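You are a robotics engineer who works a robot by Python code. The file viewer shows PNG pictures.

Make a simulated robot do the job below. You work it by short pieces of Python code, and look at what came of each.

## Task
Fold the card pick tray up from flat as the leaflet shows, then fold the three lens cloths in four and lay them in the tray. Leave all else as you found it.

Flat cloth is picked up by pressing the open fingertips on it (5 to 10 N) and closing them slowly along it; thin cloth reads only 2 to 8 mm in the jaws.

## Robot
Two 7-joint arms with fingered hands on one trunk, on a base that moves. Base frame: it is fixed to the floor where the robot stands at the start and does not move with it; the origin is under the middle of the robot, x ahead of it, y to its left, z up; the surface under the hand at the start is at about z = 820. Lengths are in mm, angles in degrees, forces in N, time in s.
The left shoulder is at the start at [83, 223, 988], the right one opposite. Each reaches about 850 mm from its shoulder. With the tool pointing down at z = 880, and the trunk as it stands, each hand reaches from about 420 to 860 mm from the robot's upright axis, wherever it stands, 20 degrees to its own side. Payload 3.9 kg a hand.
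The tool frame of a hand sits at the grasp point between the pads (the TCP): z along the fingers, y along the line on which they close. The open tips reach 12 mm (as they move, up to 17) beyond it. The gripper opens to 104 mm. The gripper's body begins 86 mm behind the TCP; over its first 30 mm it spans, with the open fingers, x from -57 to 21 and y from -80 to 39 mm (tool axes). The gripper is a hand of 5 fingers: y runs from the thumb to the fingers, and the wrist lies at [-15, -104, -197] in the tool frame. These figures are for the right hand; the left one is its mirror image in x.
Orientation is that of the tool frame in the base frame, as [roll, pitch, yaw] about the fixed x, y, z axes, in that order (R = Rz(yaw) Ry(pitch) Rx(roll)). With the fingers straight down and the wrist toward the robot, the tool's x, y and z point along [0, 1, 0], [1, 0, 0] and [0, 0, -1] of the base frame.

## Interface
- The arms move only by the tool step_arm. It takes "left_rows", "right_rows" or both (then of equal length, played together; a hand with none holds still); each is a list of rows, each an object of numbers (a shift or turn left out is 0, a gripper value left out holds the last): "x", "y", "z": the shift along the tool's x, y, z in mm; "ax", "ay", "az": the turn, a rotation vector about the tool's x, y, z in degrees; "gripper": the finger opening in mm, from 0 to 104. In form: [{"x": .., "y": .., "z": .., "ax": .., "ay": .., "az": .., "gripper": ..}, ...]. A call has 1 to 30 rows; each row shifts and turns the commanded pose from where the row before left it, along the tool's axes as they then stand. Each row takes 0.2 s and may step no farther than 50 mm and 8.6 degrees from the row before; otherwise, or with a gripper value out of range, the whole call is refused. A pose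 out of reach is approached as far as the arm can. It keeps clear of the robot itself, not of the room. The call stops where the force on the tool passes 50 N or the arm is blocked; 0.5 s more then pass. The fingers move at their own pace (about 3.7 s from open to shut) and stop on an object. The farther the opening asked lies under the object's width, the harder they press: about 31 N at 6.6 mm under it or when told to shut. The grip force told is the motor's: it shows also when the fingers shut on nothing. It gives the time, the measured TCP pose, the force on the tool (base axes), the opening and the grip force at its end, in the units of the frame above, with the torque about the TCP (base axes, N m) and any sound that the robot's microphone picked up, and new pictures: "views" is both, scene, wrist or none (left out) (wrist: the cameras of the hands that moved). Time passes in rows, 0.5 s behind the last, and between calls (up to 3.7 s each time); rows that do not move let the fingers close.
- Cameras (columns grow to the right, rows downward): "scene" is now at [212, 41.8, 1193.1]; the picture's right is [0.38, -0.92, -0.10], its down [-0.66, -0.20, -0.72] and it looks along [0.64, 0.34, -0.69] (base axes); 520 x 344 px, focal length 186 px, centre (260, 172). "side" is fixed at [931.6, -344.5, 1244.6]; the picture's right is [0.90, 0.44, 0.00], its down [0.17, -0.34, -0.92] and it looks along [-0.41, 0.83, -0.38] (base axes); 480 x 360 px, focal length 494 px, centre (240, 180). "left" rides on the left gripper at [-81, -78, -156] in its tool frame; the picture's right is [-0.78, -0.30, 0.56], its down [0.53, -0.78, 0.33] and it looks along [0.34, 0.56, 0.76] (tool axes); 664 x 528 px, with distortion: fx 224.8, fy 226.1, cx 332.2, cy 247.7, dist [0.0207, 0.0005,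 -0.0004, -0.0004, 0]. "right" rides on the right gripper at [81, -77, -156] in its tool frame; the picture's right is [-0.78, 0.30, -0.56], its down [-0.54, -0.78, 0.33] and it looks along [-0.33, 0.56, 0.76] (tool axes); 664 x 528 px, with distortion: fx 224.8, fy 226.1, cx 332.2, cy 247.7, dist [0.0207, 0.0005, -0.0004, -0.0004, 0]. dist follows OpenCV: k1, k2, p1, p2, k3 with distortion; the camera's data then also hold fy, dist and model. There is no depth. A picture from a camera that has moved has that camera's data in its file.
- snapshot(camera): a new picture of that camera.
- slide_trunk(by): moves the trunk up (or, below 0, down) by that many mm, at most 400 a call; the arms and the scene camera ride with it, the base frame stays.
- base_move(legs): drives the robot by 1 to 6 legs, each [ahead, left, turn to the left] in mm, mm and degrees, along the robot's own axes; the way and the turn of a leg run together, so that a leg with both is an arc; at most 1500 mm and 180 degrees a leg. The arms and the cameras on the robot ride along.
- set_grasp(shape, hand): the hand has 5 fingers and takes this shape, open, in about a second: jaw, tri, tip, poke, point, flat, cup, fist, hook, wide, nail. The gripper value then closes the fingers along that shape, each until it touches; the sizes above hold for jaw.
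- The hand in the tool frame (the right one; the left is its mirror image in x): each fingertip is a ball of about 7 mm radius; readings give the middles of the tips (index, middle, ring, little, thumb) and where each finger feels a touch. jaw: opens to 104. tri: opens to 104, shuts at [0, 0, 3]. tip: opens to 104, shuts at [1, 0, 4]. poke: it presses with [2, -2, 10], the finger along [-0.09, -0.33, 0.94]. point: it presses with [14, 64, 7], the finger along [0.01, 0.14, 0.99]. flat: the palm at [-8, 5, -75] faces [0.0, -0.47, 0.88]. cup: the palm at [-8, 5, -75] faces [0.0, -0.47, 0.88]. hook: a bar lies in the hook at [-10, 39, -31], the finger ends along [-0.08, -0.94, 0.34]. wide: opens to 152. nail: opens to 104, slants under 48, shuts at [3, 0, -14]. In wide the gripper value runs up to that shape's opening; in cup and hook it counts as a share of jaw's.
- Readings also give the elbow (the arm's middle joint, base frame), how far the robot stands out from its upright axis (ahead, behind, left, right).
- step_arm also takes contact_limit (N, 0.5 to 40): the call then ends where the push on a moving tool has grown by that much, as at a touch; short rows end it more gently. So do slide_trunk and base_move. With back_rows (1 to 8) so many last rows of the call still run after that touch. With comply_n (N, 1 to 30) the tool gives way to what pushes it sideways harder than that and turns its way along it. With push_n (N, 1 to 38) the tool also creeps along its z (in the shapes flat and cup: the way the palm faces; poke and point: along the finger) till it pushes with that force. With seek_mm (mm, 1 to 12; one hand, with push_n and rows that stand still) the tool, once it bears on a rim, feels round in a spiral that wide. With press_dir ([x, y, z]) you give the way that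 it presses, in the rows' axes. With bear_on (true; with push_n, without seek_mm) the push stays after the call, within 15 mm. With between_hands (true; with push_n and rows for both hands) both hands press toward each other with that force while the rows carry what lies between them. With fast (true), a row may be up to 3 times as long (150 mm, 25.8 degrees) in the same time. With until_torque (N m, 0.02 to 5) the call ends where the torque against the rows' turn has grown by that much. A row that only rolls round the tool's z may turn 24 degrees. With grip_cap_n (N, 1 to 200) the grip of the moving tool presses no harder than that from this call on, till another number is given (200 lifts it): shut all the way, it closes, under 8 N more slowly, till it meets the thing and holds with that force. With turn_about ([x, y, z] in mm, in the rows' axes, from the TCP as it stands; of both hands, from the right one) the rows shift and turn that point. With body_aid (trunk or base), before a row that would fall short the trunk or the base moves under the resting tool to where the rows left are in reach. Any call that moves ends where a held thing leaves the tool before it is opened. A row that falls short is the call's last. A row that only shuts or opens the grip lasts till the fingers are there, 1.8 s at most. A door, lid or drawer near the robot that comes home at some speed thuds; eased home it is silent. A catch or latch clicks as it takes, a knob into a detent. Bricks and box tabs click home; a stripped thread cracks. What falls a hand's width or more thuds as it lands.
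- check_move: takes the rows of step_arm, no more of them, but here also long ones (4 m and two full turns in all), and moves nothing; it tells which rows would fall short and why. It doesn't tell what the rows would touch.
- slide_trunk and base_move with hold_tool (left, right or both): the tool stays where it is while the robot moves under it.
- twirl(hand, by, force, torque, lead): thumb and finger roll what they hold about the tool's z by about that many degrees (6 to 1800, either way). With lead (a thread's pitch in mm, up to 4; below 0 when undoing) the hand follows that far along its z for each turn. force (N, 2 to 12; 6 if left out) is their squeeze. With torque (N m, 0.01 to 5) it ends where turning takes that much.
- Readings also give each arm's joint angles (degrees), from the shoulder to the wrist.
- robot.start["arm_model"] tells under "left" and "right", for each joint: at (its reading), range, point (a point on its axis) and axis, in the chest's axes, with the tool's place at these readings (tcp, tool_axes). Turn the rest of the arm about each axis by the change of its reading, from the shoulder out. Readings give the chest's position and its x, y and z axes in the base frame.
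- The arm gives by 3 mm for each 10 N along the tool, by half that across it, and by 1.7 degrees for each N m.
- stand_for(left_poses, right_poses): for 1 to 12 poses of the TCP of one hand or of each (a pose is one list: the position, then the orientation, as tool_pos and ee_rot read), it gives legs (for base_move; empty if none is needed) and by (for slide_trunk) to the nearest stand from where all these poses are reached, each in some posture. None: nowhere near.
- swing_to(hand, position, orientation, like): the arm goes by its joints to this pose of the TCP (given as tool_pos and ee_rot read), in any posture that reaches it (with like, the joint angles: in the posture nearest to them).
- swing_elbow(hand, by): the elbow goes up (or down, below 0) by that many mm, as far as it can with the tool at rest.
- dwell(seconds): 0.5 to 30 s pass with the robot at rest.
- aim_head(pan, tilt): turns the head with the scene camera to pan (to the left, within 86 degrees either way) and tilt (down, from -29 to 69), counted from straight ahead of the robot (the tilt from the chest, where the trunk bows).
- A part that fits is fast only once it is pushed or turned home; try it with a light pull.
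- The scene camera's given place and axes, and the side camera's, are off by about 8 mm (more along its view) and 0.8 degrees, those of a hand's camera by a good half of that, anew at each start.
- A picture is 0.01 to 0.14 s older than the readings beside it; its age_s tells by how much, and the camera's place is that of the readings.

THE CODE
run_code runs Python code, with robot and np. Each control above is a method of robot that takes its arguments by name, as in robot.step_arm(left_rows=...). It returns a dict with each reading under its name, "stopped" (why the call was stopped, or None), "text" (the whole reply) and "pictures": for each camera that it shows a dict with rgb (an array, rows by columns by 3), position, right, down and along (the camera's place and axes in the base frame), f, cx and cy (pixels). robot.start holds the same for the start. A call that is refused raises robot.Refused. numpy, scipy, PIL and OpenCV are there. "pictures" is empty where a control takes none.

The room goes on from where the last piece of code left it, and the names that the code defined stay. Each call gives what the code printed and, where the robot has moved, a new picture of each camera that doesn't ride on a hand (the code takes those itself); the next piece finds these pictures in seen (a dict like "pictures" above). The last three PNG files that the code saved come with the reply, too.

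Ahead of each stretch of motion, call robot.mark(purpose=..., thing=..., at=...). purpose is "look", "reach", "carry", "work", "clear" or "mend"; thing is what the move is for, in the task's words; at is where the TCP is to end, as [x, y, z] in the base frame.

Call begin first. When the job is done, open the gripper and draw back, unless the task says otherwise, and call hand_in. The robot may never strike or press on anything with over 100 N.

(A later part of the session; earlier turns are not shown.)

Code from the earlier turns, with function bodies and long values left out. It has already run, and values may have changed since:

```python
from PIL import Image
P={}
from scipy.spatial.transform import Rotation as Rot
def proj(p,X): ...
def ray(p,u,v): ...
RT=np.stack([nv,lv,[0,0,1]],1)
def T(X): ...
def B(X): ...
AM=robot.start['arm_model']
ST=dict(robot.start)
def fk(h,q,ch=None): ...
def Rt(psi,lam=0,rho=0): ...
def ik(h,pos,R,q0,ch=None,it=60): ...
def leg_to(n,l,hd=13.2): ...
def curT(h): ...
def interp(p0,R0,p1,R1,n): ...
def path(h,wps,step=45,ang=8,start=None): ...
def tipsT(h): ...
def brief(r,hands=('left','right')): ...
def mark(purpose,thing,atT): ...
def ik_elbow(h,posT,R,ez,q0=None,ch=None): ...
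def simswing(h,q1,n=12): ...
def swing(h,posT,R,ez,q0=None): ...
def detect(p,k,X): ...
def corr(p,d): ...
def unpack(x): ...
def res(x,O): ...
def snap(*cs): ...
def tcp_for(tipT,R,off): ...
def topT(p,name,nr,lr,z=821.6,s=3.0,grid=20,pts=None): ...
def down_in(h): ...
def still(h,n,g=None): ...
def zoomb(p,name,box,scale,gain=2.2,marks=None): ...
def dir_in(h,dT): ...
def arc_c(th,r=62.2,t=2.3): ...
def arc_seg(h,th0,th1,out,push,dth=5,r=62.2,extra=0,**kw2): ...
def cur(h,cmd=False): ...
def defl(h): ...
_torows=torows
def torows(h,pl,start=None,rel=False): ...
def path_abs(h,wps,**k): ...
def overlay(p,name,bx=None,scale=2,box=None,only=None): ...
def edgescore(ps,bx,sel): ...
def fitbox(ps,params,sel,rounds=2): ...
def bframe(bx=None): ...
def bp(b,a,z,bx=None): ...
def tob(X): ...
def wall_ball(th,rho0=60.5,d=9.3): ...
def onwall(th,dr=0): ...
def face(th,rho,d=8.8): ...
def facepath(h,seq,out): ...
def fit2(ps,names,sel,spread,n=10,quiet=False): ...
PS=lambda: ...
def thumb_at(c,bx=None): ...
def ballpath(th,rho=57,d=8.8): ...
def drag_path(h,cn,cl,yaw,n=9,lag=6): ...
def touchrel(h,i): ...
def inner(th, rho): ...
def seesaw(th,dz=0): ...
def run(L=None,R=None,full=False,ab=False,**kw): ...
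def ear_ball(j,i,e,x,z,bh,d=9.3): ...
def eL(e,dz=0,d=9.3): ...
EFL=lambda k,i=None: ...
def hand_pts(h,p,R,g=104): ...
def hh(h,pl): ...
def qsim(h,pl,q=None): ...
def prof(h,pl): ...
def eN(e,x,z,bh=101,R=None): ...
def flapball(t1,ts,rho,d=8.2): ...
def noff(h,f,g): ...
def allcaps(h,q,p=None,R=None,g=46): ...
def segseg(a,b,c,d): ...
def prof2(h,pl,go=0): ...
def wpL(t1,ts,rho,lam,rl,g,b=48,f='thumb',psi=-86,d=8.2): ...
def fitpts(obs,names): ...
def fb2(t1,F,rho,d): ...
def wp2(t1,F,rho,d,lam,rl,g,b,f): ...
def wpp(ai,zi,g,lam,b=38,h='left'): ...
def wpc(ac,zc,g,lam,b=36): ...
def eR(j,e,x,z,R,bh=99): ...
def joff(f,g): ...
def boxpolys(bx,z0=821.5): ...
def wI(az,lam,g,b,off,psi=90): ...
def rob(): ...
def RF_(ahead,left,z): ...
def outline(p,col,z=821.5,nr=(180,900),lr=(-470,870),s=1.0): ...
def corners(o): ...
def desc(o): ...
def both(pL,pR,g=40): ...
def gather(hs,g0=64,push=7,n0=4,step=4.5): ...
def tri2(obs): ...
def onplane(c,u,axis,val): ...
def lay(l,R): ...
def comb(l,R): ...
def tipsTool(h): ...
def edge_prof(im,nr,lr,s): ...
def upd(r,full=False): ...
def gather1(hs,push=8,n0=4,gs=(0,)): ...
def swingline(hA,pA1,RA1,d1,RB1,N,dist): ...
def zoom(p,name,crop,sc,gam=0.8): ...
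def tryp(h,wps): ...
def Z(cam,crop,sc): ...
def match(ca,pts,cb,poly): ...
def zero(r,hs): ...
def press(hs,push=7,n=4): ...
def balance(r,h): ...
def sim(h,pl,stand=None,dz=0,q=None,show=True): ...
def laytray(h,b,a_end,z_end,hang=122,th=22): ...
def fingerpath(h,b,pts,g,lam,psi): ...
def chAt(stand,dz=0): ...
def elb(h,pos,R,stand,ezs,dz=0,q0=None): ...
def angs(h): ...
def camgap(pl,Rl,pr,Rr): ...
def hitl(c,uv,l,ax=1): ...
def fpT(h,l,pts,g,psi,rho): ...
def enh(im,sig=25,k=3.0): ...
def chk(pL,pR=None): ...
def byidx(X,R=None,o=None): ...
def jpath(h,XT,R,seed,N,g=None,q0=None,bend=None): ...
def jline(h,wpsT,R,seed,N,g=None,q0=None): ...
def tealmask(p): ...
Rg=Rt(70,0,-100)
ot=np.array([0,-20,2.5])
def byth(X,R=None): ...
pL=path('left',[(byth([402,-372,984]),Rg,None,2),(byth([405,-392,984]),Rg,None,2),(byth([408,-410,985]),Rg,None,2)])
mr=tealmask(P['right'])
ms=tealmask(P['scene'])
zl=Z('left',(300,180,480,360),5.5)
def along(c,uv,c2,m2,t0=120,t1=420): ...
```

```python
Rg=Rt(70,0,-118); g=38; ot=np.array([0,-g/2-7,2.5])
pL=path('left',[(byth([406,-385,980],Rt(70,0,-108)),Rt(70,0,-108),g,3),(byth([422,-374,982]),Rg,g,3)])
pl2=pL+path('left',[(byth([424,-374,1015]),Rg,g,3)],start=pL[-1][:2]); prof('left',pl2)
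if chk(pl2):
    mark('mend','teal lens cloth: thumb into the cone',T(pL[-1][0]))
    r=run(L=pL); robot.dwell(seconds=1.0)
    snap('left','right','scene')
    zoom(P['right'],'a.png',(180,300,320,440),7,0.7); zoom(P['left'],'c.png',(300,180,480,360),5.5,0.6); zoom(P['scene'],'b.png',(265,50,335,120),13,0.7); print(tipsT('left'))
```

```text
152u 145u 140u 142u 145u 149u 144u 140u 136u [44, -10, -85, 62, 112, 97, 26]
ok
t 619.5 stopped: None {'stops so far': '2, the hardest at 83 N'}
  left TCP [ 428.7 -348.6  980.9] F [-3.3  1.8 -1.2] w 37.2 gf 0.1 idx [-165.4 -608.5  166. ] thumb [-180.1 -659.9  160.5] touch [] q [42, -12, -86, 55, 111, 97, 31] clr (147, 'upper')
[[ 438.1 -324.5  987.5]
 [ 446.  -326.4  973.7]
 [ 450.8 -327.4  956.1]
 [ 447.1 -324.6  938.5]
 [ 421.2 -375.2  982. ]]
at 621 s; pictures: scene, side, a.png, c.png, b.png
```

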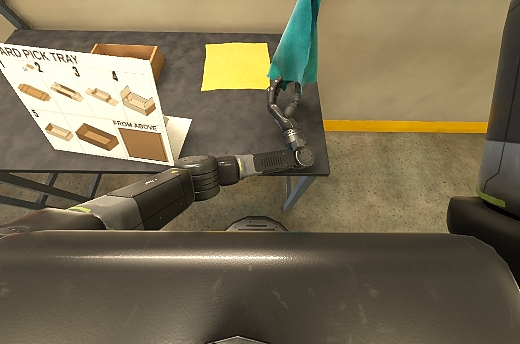

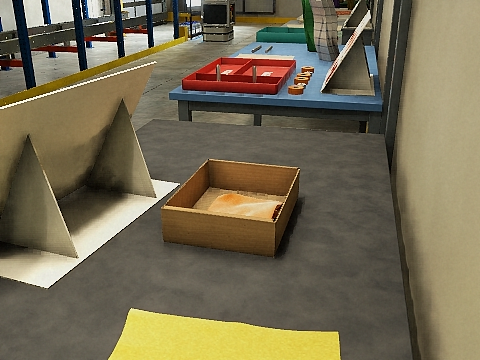

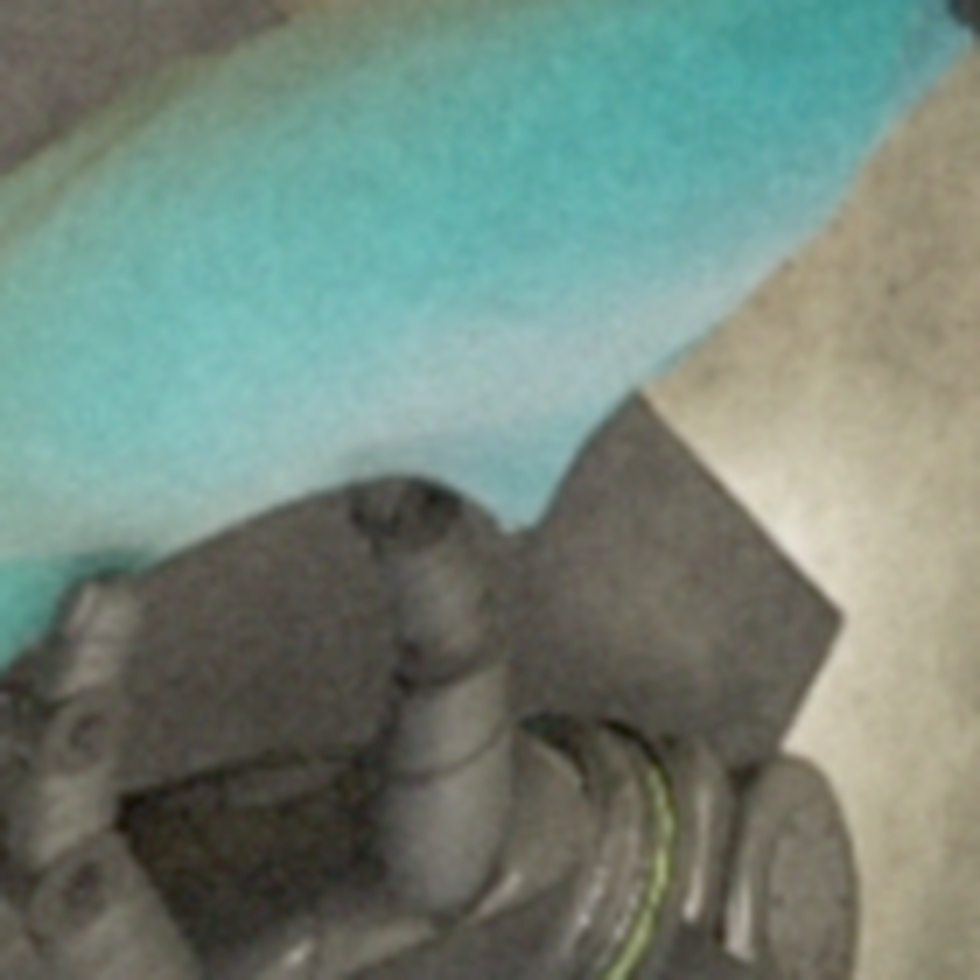

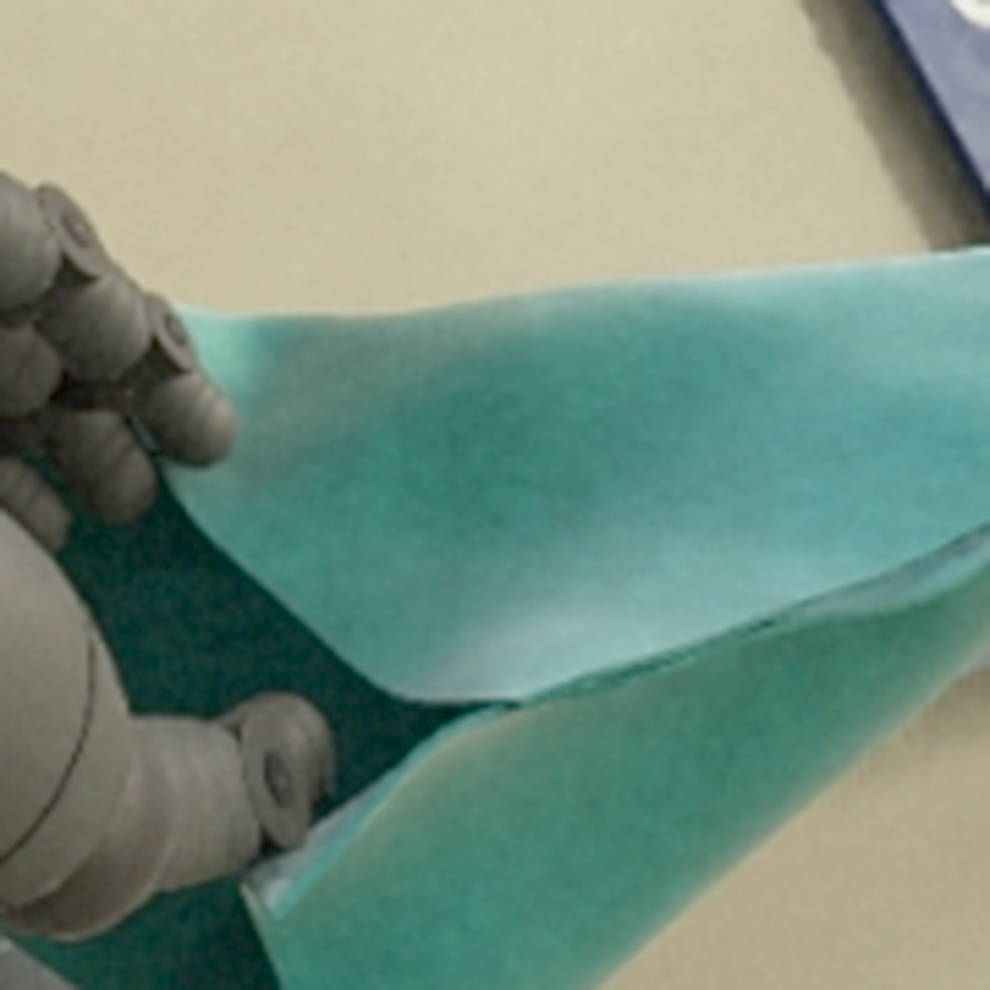

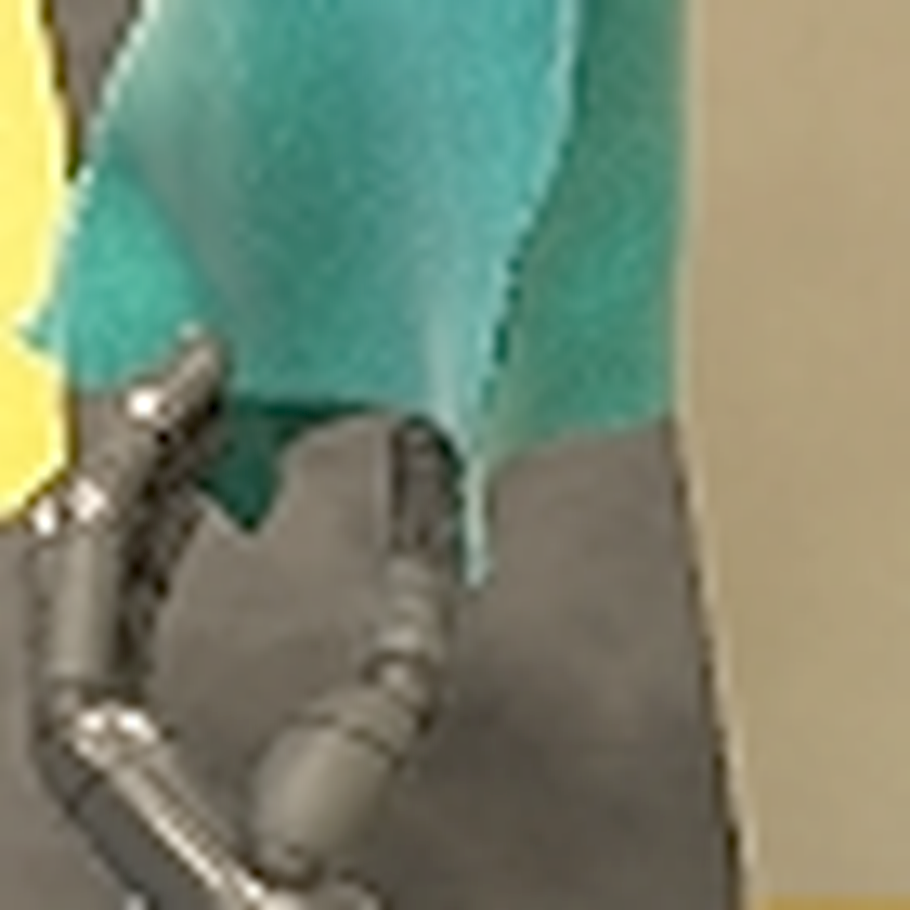

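```python
pL=path('left',[(byth([426,-379,996]),Rg,None,2),(byth([427,-381,1018]),Rg,None,3)])
mark('mend','teal lens cloth: thumb into the cone',T(pL[-1][0]))
r=run(L=pL)
snap('left','right','scene')
zoom(P['right'],'a.png',(180,300,320,440),7,0.7); zoom(P['left'],'c.png',(280,200,460,380),5.5,0.6); zoom(P['scene'],'b.png',(265,45,335,115),13,0.7); print(tipsT('left'))
```

```text
t 622.1 stopped: None {'stops so far': '2, the hardest at 83 N'}
  left TCP [ 434.  -355.3 1016.1] F [-3.4  2.  -1.4] w 37.4 gf 0.0 idx [-159.8 -615.   201.2] thumb [-174.5 -666.3  195.7] touch [] q [44, -12, -84, 60, 111, 96, 26] clr (141, 'upper')
[[ 443.4 -331.2 1022.7]
 [ 451.2 -333.1 1008.9]
 [ 456.  -334.   991.3]
 [ 452.3 -331.2  973.7]
 [ 426.5 -381.9 1017.2]]
at 622 s; pictures: scene, side, a.png, c.png, b.png
```

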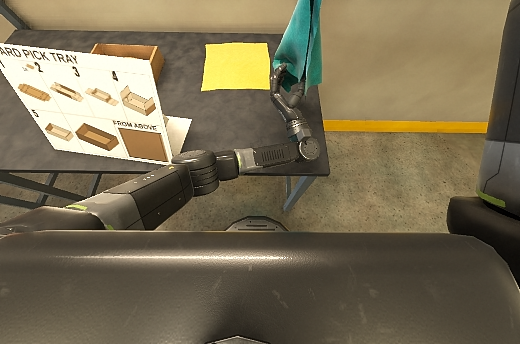

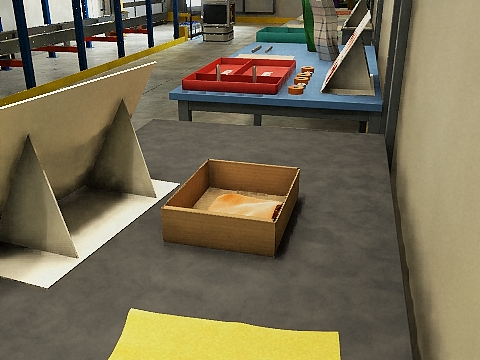

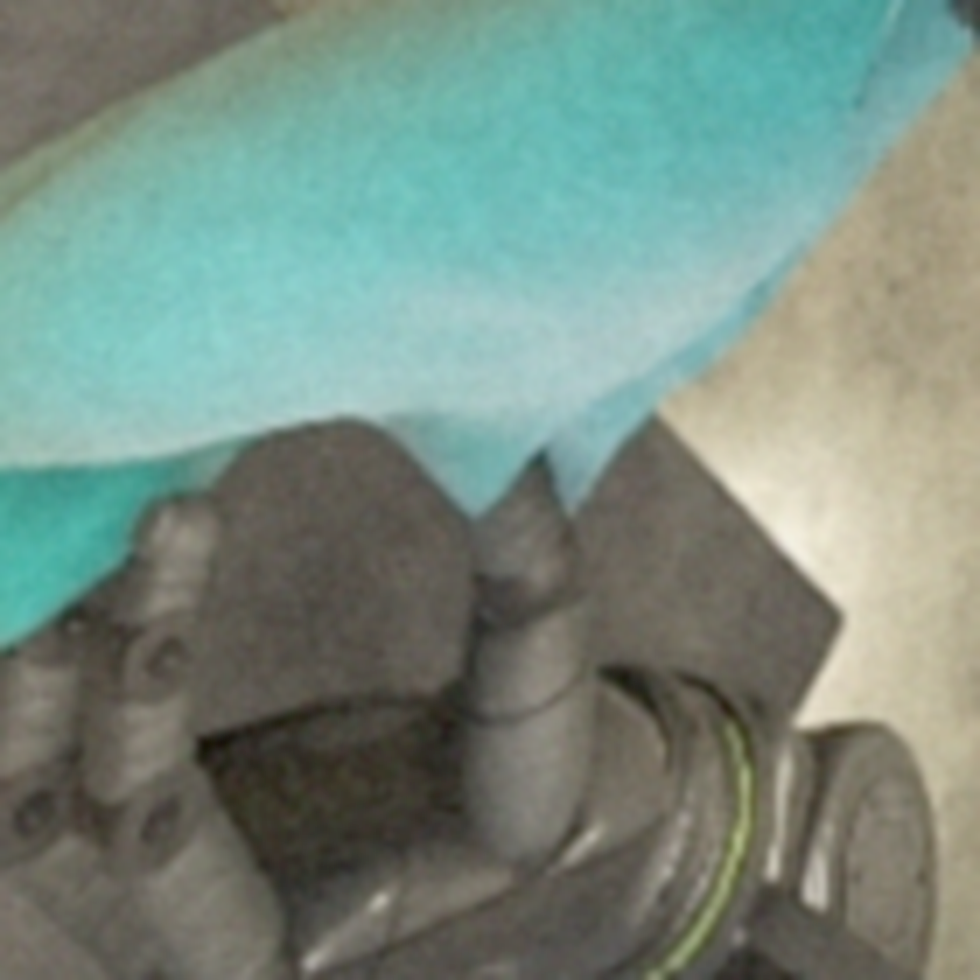

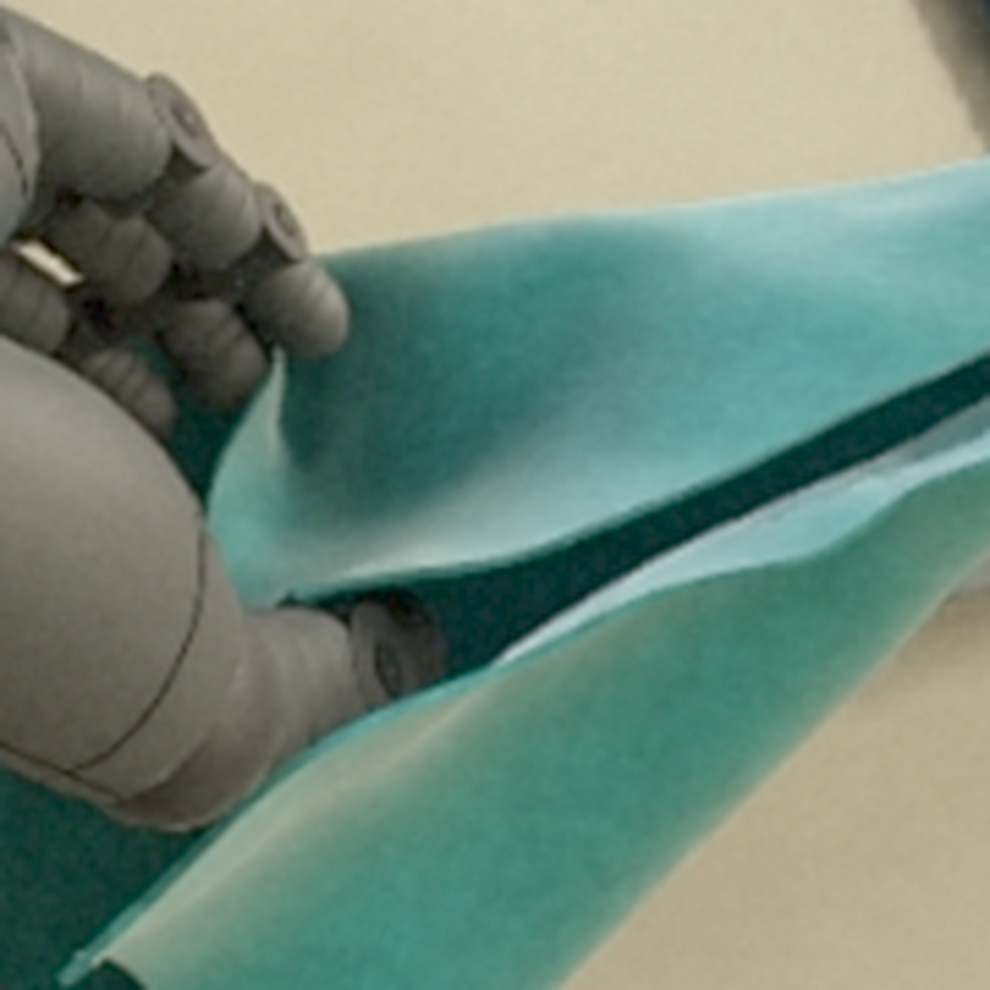

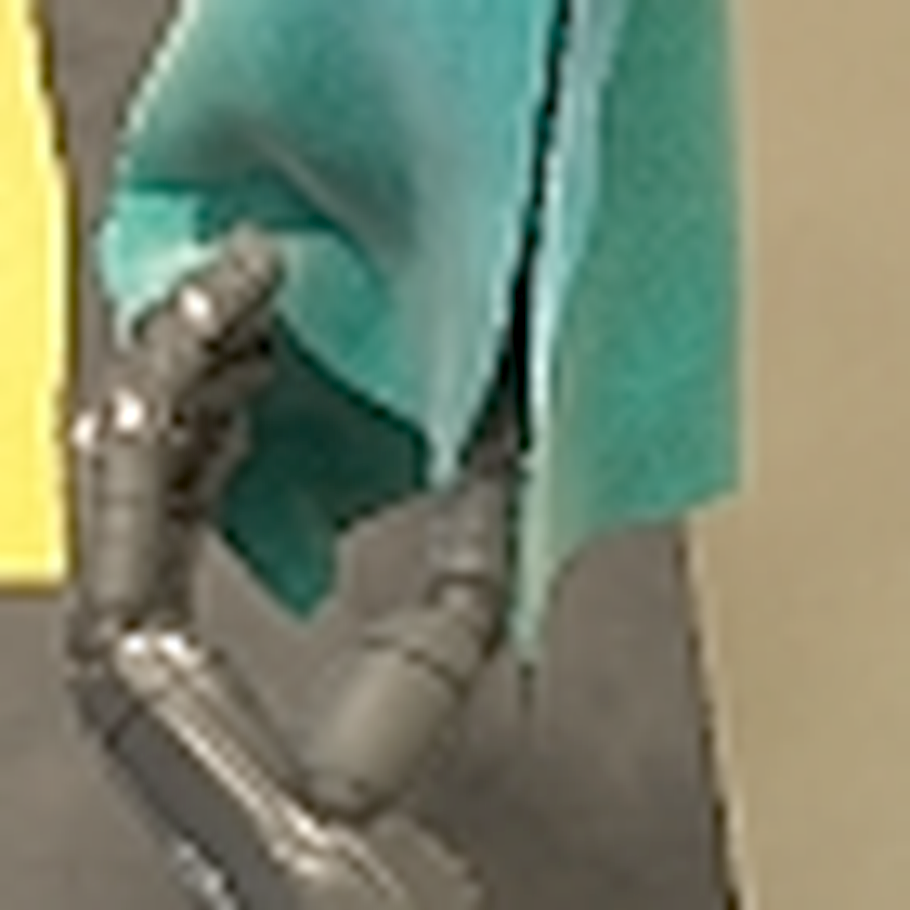

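```python
Rg=Rt(72,0,-112)
def byth2(X,g): return B(np.array(X,float)-RT.T@Rg@np.array([0,-g/2-7.5,2.5]))
pL=[(byth2([421,-381,1018],36),Rt(71,0,-115),34),(byth2([417,-380,1018],28),Rg,24),(byth2([416,-379,1018],18),Rg,14),(byth2([416,-379,1018],9),Rg,4),(byth2([416,-378,1018],3),Rg,0)]
mark('mend','teal lens cloth: take the neighbour corner',T(pL[-1][0]))
r=robot.step_arm(left_rows=torows('left',pL)+[{'gripper':0},{'x':0},{'x':0}],grip_cap_n=10); upd(r); print(r['stopped'],r['left_width'],r['left_finger_force'],r['left_fingertips'])
snap('left','right','scene')
zoom(P['right'],'a.png',(180,300,320,440),7,0.7); zoom(P['left'],'c.png',(280,200,460,380),5.5,0.6); zoom(P['scene'],'b.png',(265,45,335,115),13,0.7); print(tipsT('left'))
```

```text
None 13.8 9.8 [[-5.8, 10.0, 1.6], [11.2, 12.9, 2.4], [28.4, 10.9, 0.2], [42.7, 11.8, -12.0], [-1.2, -2.4, -1.1]]
[[ 418.9 -359.4 1023.2]
 [ 426.6 -358.9 1007.7]
 [ 430.2 -362.1  990.9]
 [ 424.8 -359.5  973.1]
 [ 414.4 -371.  1017.9]]
at 624 s; pictures: scene, side, a.png, c.png, b.png
```

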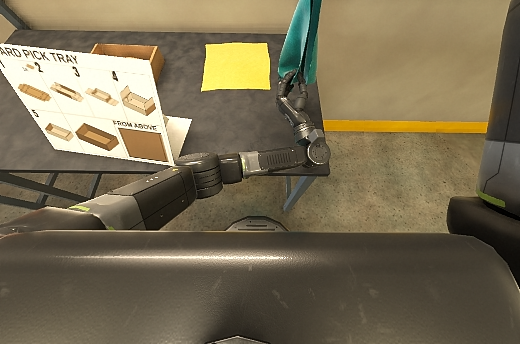

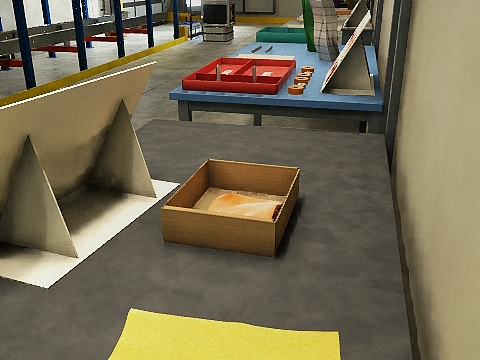

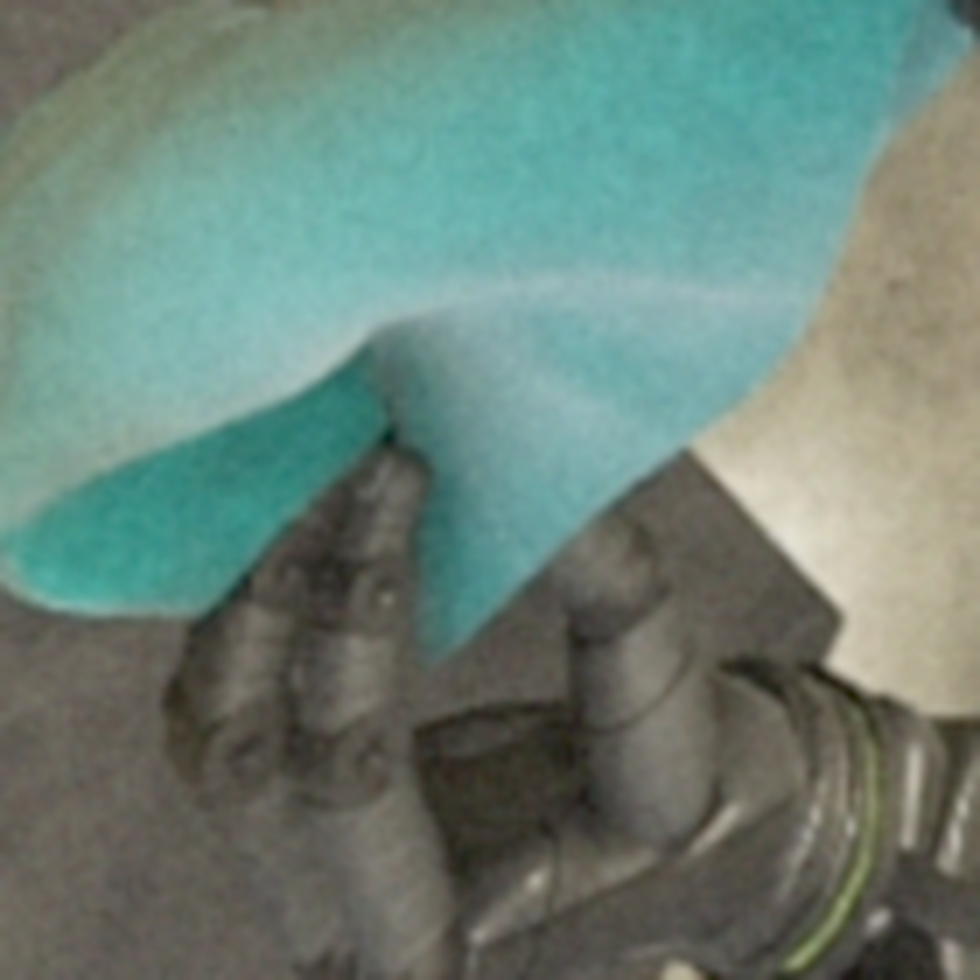

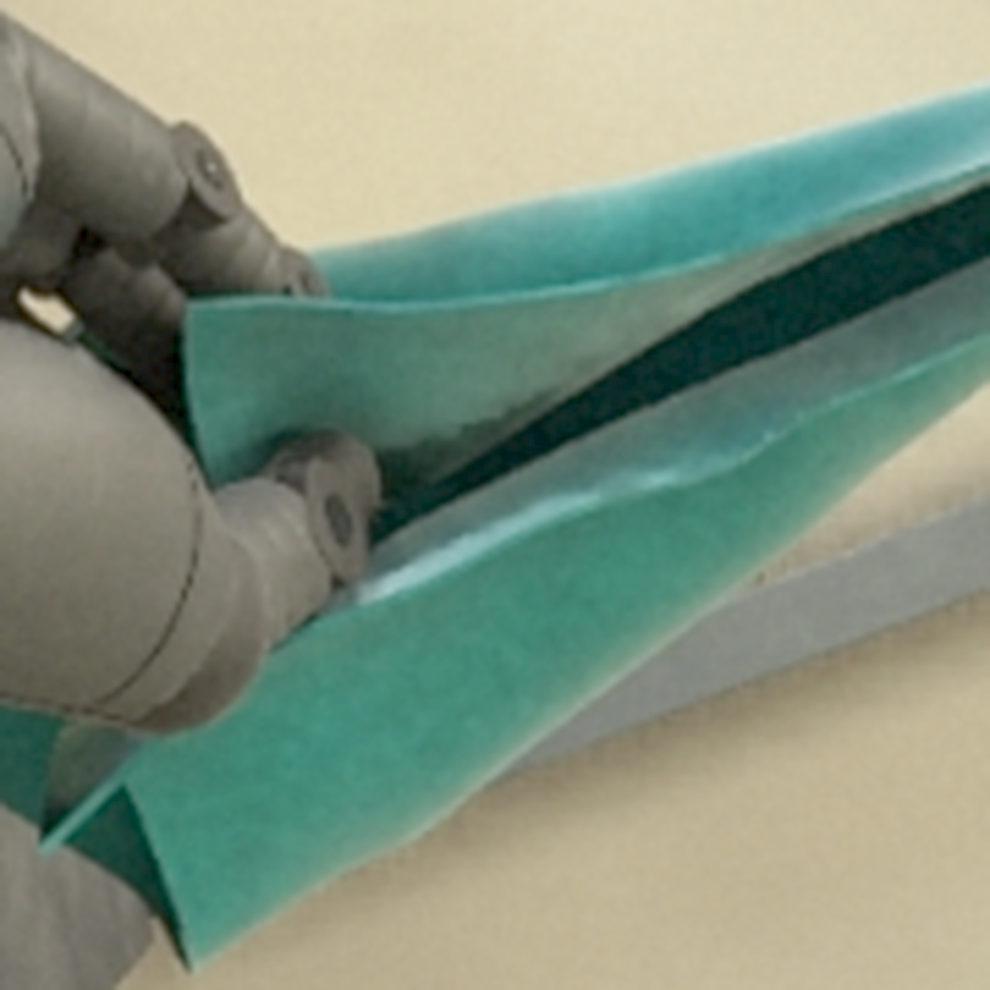

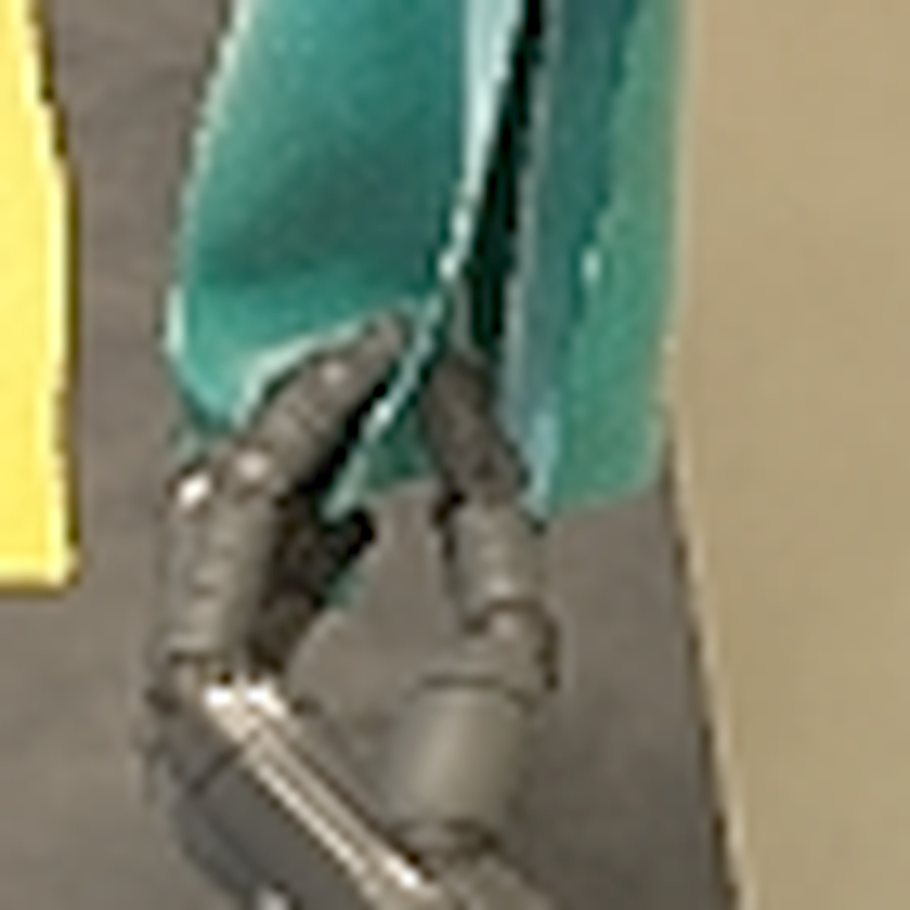

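```python
def jpts(h,XT,R,seed,g=None,ease=None):
    q0=np.array(ST[h+'_joint angles'],float); off=cur(h)[0]-fk(h,q0)[0]; N=len(XT)
    q1,e=ik(h,B(XT[-1])-off,R,np.array(seed,float)); q1,e=ik(h,B(XT[-1])-off,R,q1); out=[]
    for k in range(1,N+1):
        t=k/N; X=B(XT[k-1]); q=q0+(q1-q0)*(t if ease is None else ease(t))
        for it in range(30):
            p,Rk,pts,axs=fk(h,q); er=X-off-p
            if np.linalg.norm(er)<0.2: break
            J=np.cross(axs,p-pts).T[:,:4]; q[:4]+=np.degrees(J.T@np.linalg.solve(J@J.T+100*np.eye(3),er))
        out.append((X,fk(h,q)[1],g))
    out[-1]=(B(XT[-1]),R,g); st=[cur(h)[1]]+[o[1] for o in out]
    print('q1',np.round(q1).astype(int).tolist(),round(e,1),'max turn',round(max(np.degrees(np.linalg.norm(Rot.from_matrix(a@b.T).as_rotvec())) for a,b in zip(st,st[1:])),1)); return out
N=24
a0=curT('right'); b0=curT('left'); a1=np.array([380,-440,1140.]); d0=(b0-a0)/np.linalg.norm(b0-a0); d1=np.array([0,1.,0]); D0=np.linalg.norm(b0-a0); om=np.arccos(d0@d1)
XR=[];XL=[]
for k in range(1,N+1):
    t=k/N; a=a0+(a1-a0)*np.array([t,min(1,1.6*t),t**1.5]); d=(np.sin((1-t)*om)*d0+np.sin(t*om)*d1)/np.sin(om); XR.append(a); XL.append(a+d*(D0+(222-D0)*t))
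RR=interp(B(a0),cur('right')[1],B(a1),Rt(0,14,22),N); pR=[(B(x),o[1],None) for x,o in zip(XR,RR)]
pL=jpts('left',XL,Rt(0,14,-25),[96,43,-107,116,41,-65,88])
print(np.round(XL[::3]).astype(int).tolist()); prof('left',pL); prof('right',pR); both(pL,pR,10); chk(pL,pR)
```

```text
q1 [106, 42, -91, 123, 53, -63, 98] 0.1 max turn 9.2
[[413, -360, 1017], [405, -331, 1019], [399, -305, 1026], [393, -283, 1038], [389, -265, 1054], [386, -248, 1075], [383, -231, 1098], [381, -220, 1123]]
119u 96u 83u 80u 73f 63f 54f 45f 37f 30f 25f 23f 24f 27w 30w 43w 60w 78w 95w 113w!8 146w!42 181w!76 217w!110 252w!142 [161, 8, -146, 123, 163, 13, 27]
350w 355c 356c 356c 358c 360c 362c 366c 369c 374c 379c 384c 390c 396c 403c 407c 411c 416c 421c 426c 431c 437c 443c 445p [63, 57, -37, 125, 60, -77, 62]
hands (138, 'cam-cam')
left hand would fall short: row 21, 22, 23, 24 (row 21: joint 3, 5 at its end (1 is at the shoulder); short by 9.0 mm and 5.0 degrees; another posture of the arm reaches the last pose; with body_aid the robot looks for a place from which the rows are in reach)
left fingertips at the last pose, as now bent (base frame): [[429.0, -130.0, 1141.0], [425.0, -114.0, 1134.0], [420.0, -98.0, 1129.0], [416.0, -80.0, 1134.0], [418.0, -126.0, 1139.0]]
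right fingertips at the last pose, as now bent (base frame): [[472.0, -330.0, 1140.0], [475.0, -348.0, 1131.0], [477.0, -364.0, 1129.0], [482.0, -382.0, 1136.0], [467.0, -340.0, 1136.0]]
at 628 s; pictures: scene, side
```

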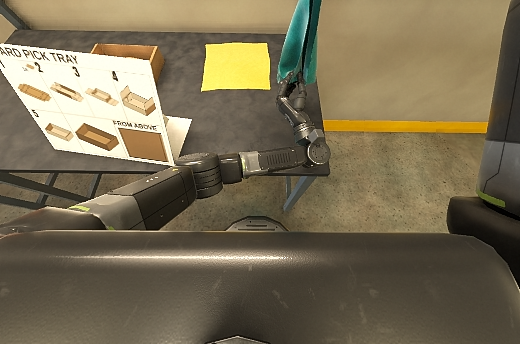

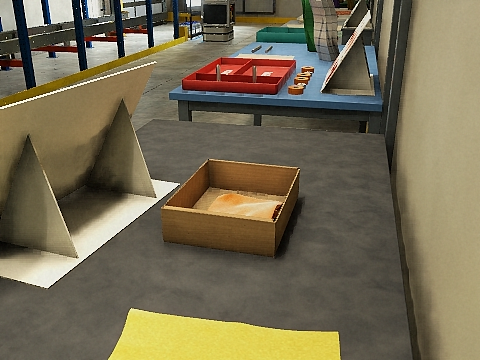

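```python
def swing2(a1,N,easeL,pw=1.0,lead=1.6,RL=None,seed=[96,43,-107,116,41,-65,88],D1=222):
    a0=curT('right'); b0=curT('left'); a1=np.array(a1,float); d0=(b0-a0)/np.linalg.norm(b0-a0); d1=np.array([0,1.,0]); D0=np.linalg.norm(b0-a0); om=np.arccos(d0@d1); XR=[];XL=[]
    for k in range(1,N+1):
        t=k/N; s=t**pw; a=a0+(a1-a0)*np.array([min(1,1.5*t),min(1,lead*t),s**1.5]); d=(np.sin((1-s)*om)*d0+np.sin(s*om)*d1)/np.sin(om); XR.append(a); XL.append(a+d*(D0+(D1-D0)*s))
    RR=interp(B(a0),cur('right')[1],B(a1),Rt(0,14,22),N); pR=[(B(x),o[1],None) for x,o in zip(XR,RR)]
    return jpts('left',XL,Rt(0,14,-25) if RL is None else RL,seed,ease=easeL),pR
for a1,pw,seed in(([380,-520,1140],1.0,[96,43,-107,116,41,-65,88]),([360,-520,1130],1.2,[80,30,-100,116,60,-65,70]),([380,-540,1130],1.0,[70,30,-85,116,50,-65,90])):
    pL,pR=swing2(a1,26,None,pw,1.5,seed=seed); prof('left',pL); both(pL,pR,10)
    ext=[(B([282,-210,842]),Rt(-3,32,-15),None)]
    rl=torows('left',pL); t=robot.check_move(left_rows=rl+[r_ for r_ in _torows('left',ext,pL[-1][:2])][:4])['text']; print(t[:200].split('\n')[0])
```

```text
q1 [104, 27, -90, 117, 50, -70, 105] 0.0 max turn 9.0
123u 102u 87u 80u 79u 72f 65f 58f 52f 47f 44f 42f 44f 48f 53f 62f 80f 101f 120w 140w 160w 177w 207w!29 238w!60 268w!88 293w!111 [165, -14, -146, 117, 163, 13, 51]
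hands (138, 'cam-cam')
left hand would fall short: row 23, 24, 25, 26, 27 (row 23: joint 3, 5 at its end (1 is at the shoulder); short by 4.0 mm and 4.0 degrees; another posture of the arm reaches the last pose; with body_a
q1 [96, 27, -81, 121, 46, -78, 103] 0.0 max turn 9.3
127u 106u 91u 81u 77u 75f 69f 63f 57f 53f 50f 50f 52f 57f 64f 72f 89f 110f 127w 146w 165w 183w!5 213w!35 243w!65 271w!90 292w!105 [169, -19, -146, 122, 163, 16, 56]
hands (138, 'cam-cam')
left hand would fall short: row 23, 24, 25, 26, 27 (row 23: joint 3, 5 at its end (1 is at the shoulder); short by 7.0 mm and 5.0 degrees; another posture of the arm reaches the last pose; with body_a
q1 [90, 22, -76, 115, 43, -80, 97] 0.0 max turn 9.0
124u 104u 89u 80u 78u 74f 67f 60f 54f 50f 47f 46f 48f 53f 59f 68f 87f 109f 130w 149w 169w 187w 216w!28 247w!59 277w!87 301w!107 [165, -20, -146, 116, 163, 13, 56]
hands (138, 'cam-cam')
left hand would fall short: row 23, 24, 25, 26, 27 (row 23: joint 3, 5 at its end (1 is at the shoulder); short by 3.0 mm and 3.0 degrees; another posture of the arm reaches the last pose; with body_a
at 629 s; pictures: scene, side
```

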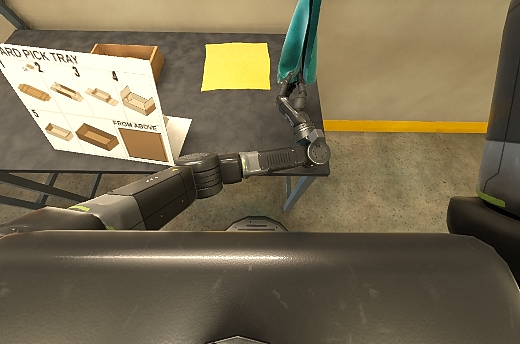

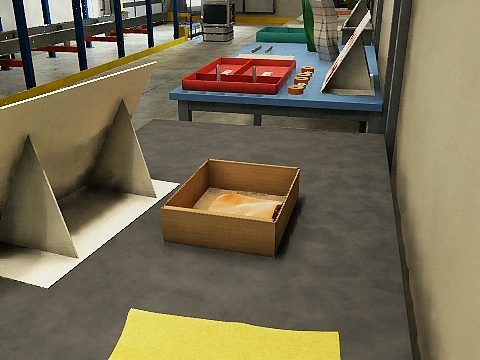

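```python
def steer(h,XT,Rgoal,wgoal,n1,g=None,maxturn=8.3,q0=None,start=None):
    "first n1 rows steer the wrist joints toward wgoal with a least-motion arm; the rest turn to Rgoal"
    q=np.array(ST[h+'_joint angles'] if q0 is None else q0,float); off=cur(h)[0]-fk(h,ST[h+'_joint angles'])[0]; out=[]; lo,hi=np.array(AM[h]['range']).T; Rk=cur(h)[1] if start is None else start[1]; N=len(XT); qs=[]
    for k in range(N):
        X=B(XT[k])
        if k<n1:
            p,Rq,pts,axs=fk(h,q); J=np.r_[np.cross(axs,p-pts).T,200*axs.T]; w=np.clip(np.minimum(q-lo,hi-q)/15,0.05,1); Jw=J*w; Ji=(w[:,None]*Jw.T)@np.linalg.inv(Jw@Jw.T+100*np.eye(6))
            des=np.radians((np.array(wgoal,float)-q[4:])/(n1-k)); base=Ji[4:,:3]@(X-off-p); A=Ji[4:,3:]*200
            om=np.linalg.solve(A.T@A+0.01*np.eye(3),A.T@(des-base)); n=np.linalg.norm(om); om*=min(1,np.radians(maxturn)/n); Rk=Rot.from_rotvec(om).as_matrix()@Rk
        else:
            om=Rot.from_matrix(Rgoal@Rk.T).as_rotvec()/(N-k); Rk=Rot.from_rotvec(om).as_matrix()@Rk
        q,e=ik(h,X-off,Rk,q); out.append((X,Rk,g)); qs.append(np.round(q).astype(int).tolist())
    st=[cur(h)[1] if start is None else start[1]]+[o[1] for o in out]
    print('wrist',[v[4:6] for v in qs[::3]],qs[-1],'max turn',round(max(np.degrees(np.linalg.norm(Rot.from_matrix(a@b.T).as_rotvec())) for a,b in zip(st,st[1:])),1)); return out
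for a1,wg,n1 in(([380,-520,1140],[70,-35,75],21),([380,-520,1140],[60,-40,85],22),([380,-520,1140],[85,-30,60],20)):
    _,pR=swing2(a1,27,None,1.0,1.5); XL=[T(v[0]) for v in _]
    pL=steer('left',XL,Rt(0,14,-25),wg,n1); prof('left',pL); both(pL,pR,10)
    t=robot.check_move(left_rows=torows('left',pL))['text']; print(t[:200].split('\n')[0])
```

```text
q1 [104, 27, -90, 117, 50, -70, 105] 0.0 max turn 8.7
wrist [[113, 95], [107, 80], [100, 62], [92, 42], [84, 22], [77, 6], [78, 2], [47, -15], [50, -28]] [142, 14, -131, 117, 53, -37, 136] max turn 8.4
123u 100u 84u 76u 72f 62f 54f 46f 40f 37f 37f 41f 45f 62f 89f 120f 152w 183w 207w 227w!1 235w 230w 227w 225w 225w 227w 230w [142, 14, -131, 117, 53, -37, 136]
hands (126, 'cam-cam')
every row is in reach
q1 [104, 27, -90, 117, 50, -70, 105] 0.0 max turn 8.7
wrist [[112, 95], [106, 81], [98, 64], [89, 44], [80, 25], [73, 10], [70, 3], [82, -7], [51, -19]] [147, 9, -137, 117, 50, -31, 144] max turn 12.0
123u 100u 84u 76u 72f 62f 52f 44f 37f 34f 33f 37f 42f 60f 88f 118w 149w 181w 205w 225w 240w 254w 246w 239w 234w 231w 230w [147, 9, -137, 117, 50, -31, 144]
hands (120, 'cam-cam')
every row is in reach
q1 [104, 27, -90, 117, 50, -70, 105] 0.0 max turn 8.7
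wrist [[113, 95], [109, 79], [104, 59], [98, 39], [91, 18], [86, 3], [91, -15], [71, -23], [57, -38]] [131, 21, -119, 117, 55, -48, 124] max turn 8.3
122u 98u 83u 77u 73f 64f 56f 50f 45f 43f 43f 46f 49f 59f 81f 112f 144f 177f 202w 223w 220w 218w 217w 218w 221w 225w 230w [131, 21, -119, 117, 55, -48, 124]
hands (121, 'cam-cam')
every row is in reach
at 629 s; pictures: scene, side
```

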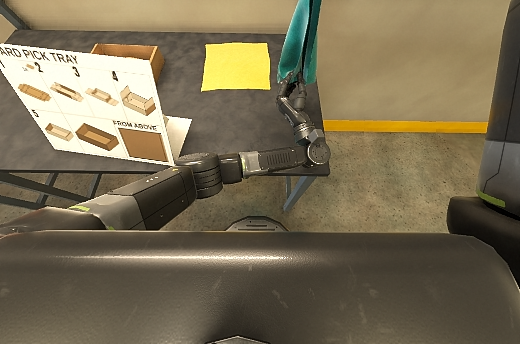

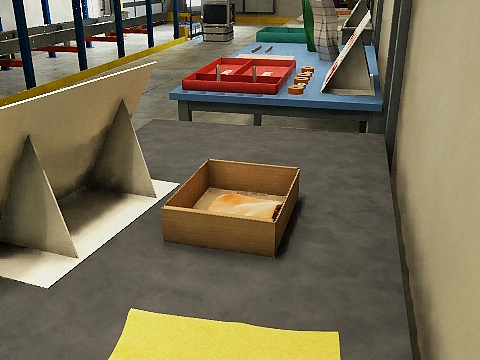

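```python
_,pR=swing2([380,-520,1140],27,None,1.0,1.8); N=27
bend=[np.array([-38,0,12])*np.sin(np.pi*min(1,(k+1)/22)) for k in range(N)]
XL=[T(v[0])+b for v,b in zip(_,bend)]; pR=[(v[0]+B(b),v[1],None) for v,b in zip(pR,bend)]
pL=steer('left',XL,Rt(0,14,-25),[88,-30,58],20); prof('left',pL); prof('right',pR); both(pL,pR,10)
if chk(pL,pR):
    mark('mend','teal lens cloth: spread the edge',T(pL[-1][0]))
    r=run(L=pL[:8],R=pR[:8]); prof('left',pL[8:]); print(T(ST['left_elbow']))
    snap('left','right','scene'); Image.fromarray(np.hstack([P['left']['rgb'],P['right']['rgb']])).save('a.png')
```

```text
q1 [104, 27, -90, 117, 50, -70, 105] 0.0 max turn 8.7
wrist [[113, 95], [110, 80], [105, 61], [100, 40], [94, 19], [86, 3], [94, -16], [74, -22], [58, -38]] [130, 22, -118, 117, 55, -49, 123] max turn 8.3
123u 100u 85u 78u 80f 74f 70f 66f 63f 61f 62f 65f 69f 77f 96f 123f 150f 176f 201w 221w 217w 214w 214w 216w 219w 224w 230w [130, 22, -118, 117, 55, -49, 123]
354w 361c 365c 370c 377c 384c 392c 400c 410c 419c 430c 440c 451c 462c 473c 477c 480c 483c 486c 489c 491c 494c 499c 504c 509c 514c 520c [60, 73, -37, 121, 72, -63, 51]
hands (123, 'cam-cam')
ok
t 632.3 stopped: None {'stops so far': '2, the hardest at 83 N'}
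  left TCP [ 352.4 -350.4 1037.5] F [-1.5  2.7 -0.3] w 2.6 gf 10.1 idx [-243.4 -639.8  225.4] thumb [-252.3 -639.3  216.8] touch [] q [66, 27, -107, 101, 103, 55, 34] clr (66, 'fore')
  right TCP [ 386.2 -450.9 1225. ] F [-0.   0.3  0.1] w 0.0 gf 12.0 idx [-203.6 -734.8  401.2] thumb [-215.7 -735.5  400.2] touch [] q [142, 29, -119, 103, 88, -97, 111] clr (399, 'cam')
63f 61f 62f 65f 69f 78f 97f 123f 152w 178w 201w 221w 217w 214w 214w 216w 219w 224w 230w [132, 20, -120, 117, 55, -47, 125]
[ 190.7   99.1 1076. ]
at 633 s; pictures: scene, side, a.png
```

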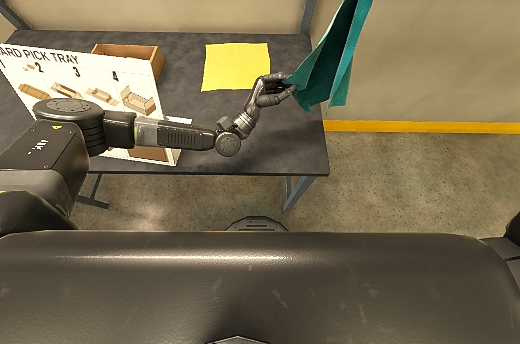

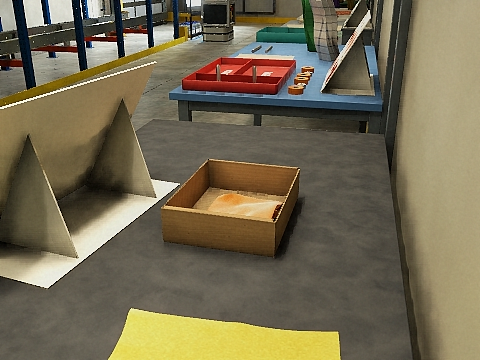

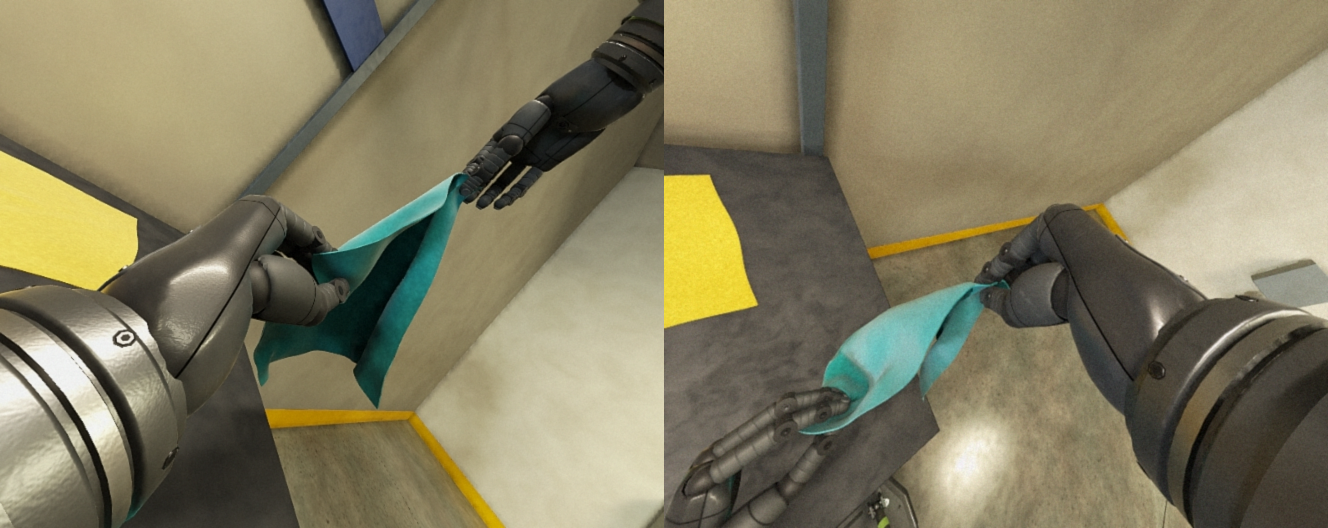

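```python
if chk(pL[8:],pR[8:]):
    r=run(L=pL[8:],R=pR[8:]); print(ST['left_fingertips'],ST['right_fingertips'])
    snap('left','right','scene'); Image.fromarray(np.hstack([P['left']['rgb'],P['right']['rgb']])).save('a.png')
    zoom(P['scene'],'b.png',(230,0,430,170),5,0.7)
```

```text
ok
t 639.0 stopped: None {'stops so far': '2, the hardest at 83 N'}
  left TCP [ 380.6 -298.1 1139.8] F [ 0.5  1.  -0.6] w 2.6 gf 9.8 idx [-214.6 -591.2  319.3] thumb [-225.8 -586.5  317.6] touch [] q [139, 16, -128, 117, 54, -40, 132] clr (229, 'wrist')
  right TCP [ 380.7 -520.2 1140.2] F [0.1 0.3 0.2] w 0.0 gf 12.2 idx [-211.2 -798.2  319.4] thumb [-217.7 -807.4  314.6] touch [] q [135, 77, -123, 121, 78, -43, 57] clr (520, 'cam')
[[-5.8, 9.1, 4.1], [11.3, 6.3, 2.4], [28.7, 3.9, -0.6], [42.3, 4.4, -12.1], [-1.6, -2.0, 1.0]] [[7.4, 3.7, 3.2], [-11.6, 0.6, 4.6], [-27.8, -1.2, 0.1], [-42.8, 0.4, -13.9], [-2.0, -4.2, 2.6]]
at 639 s; pictures: scene, side, a.png, b.png
```

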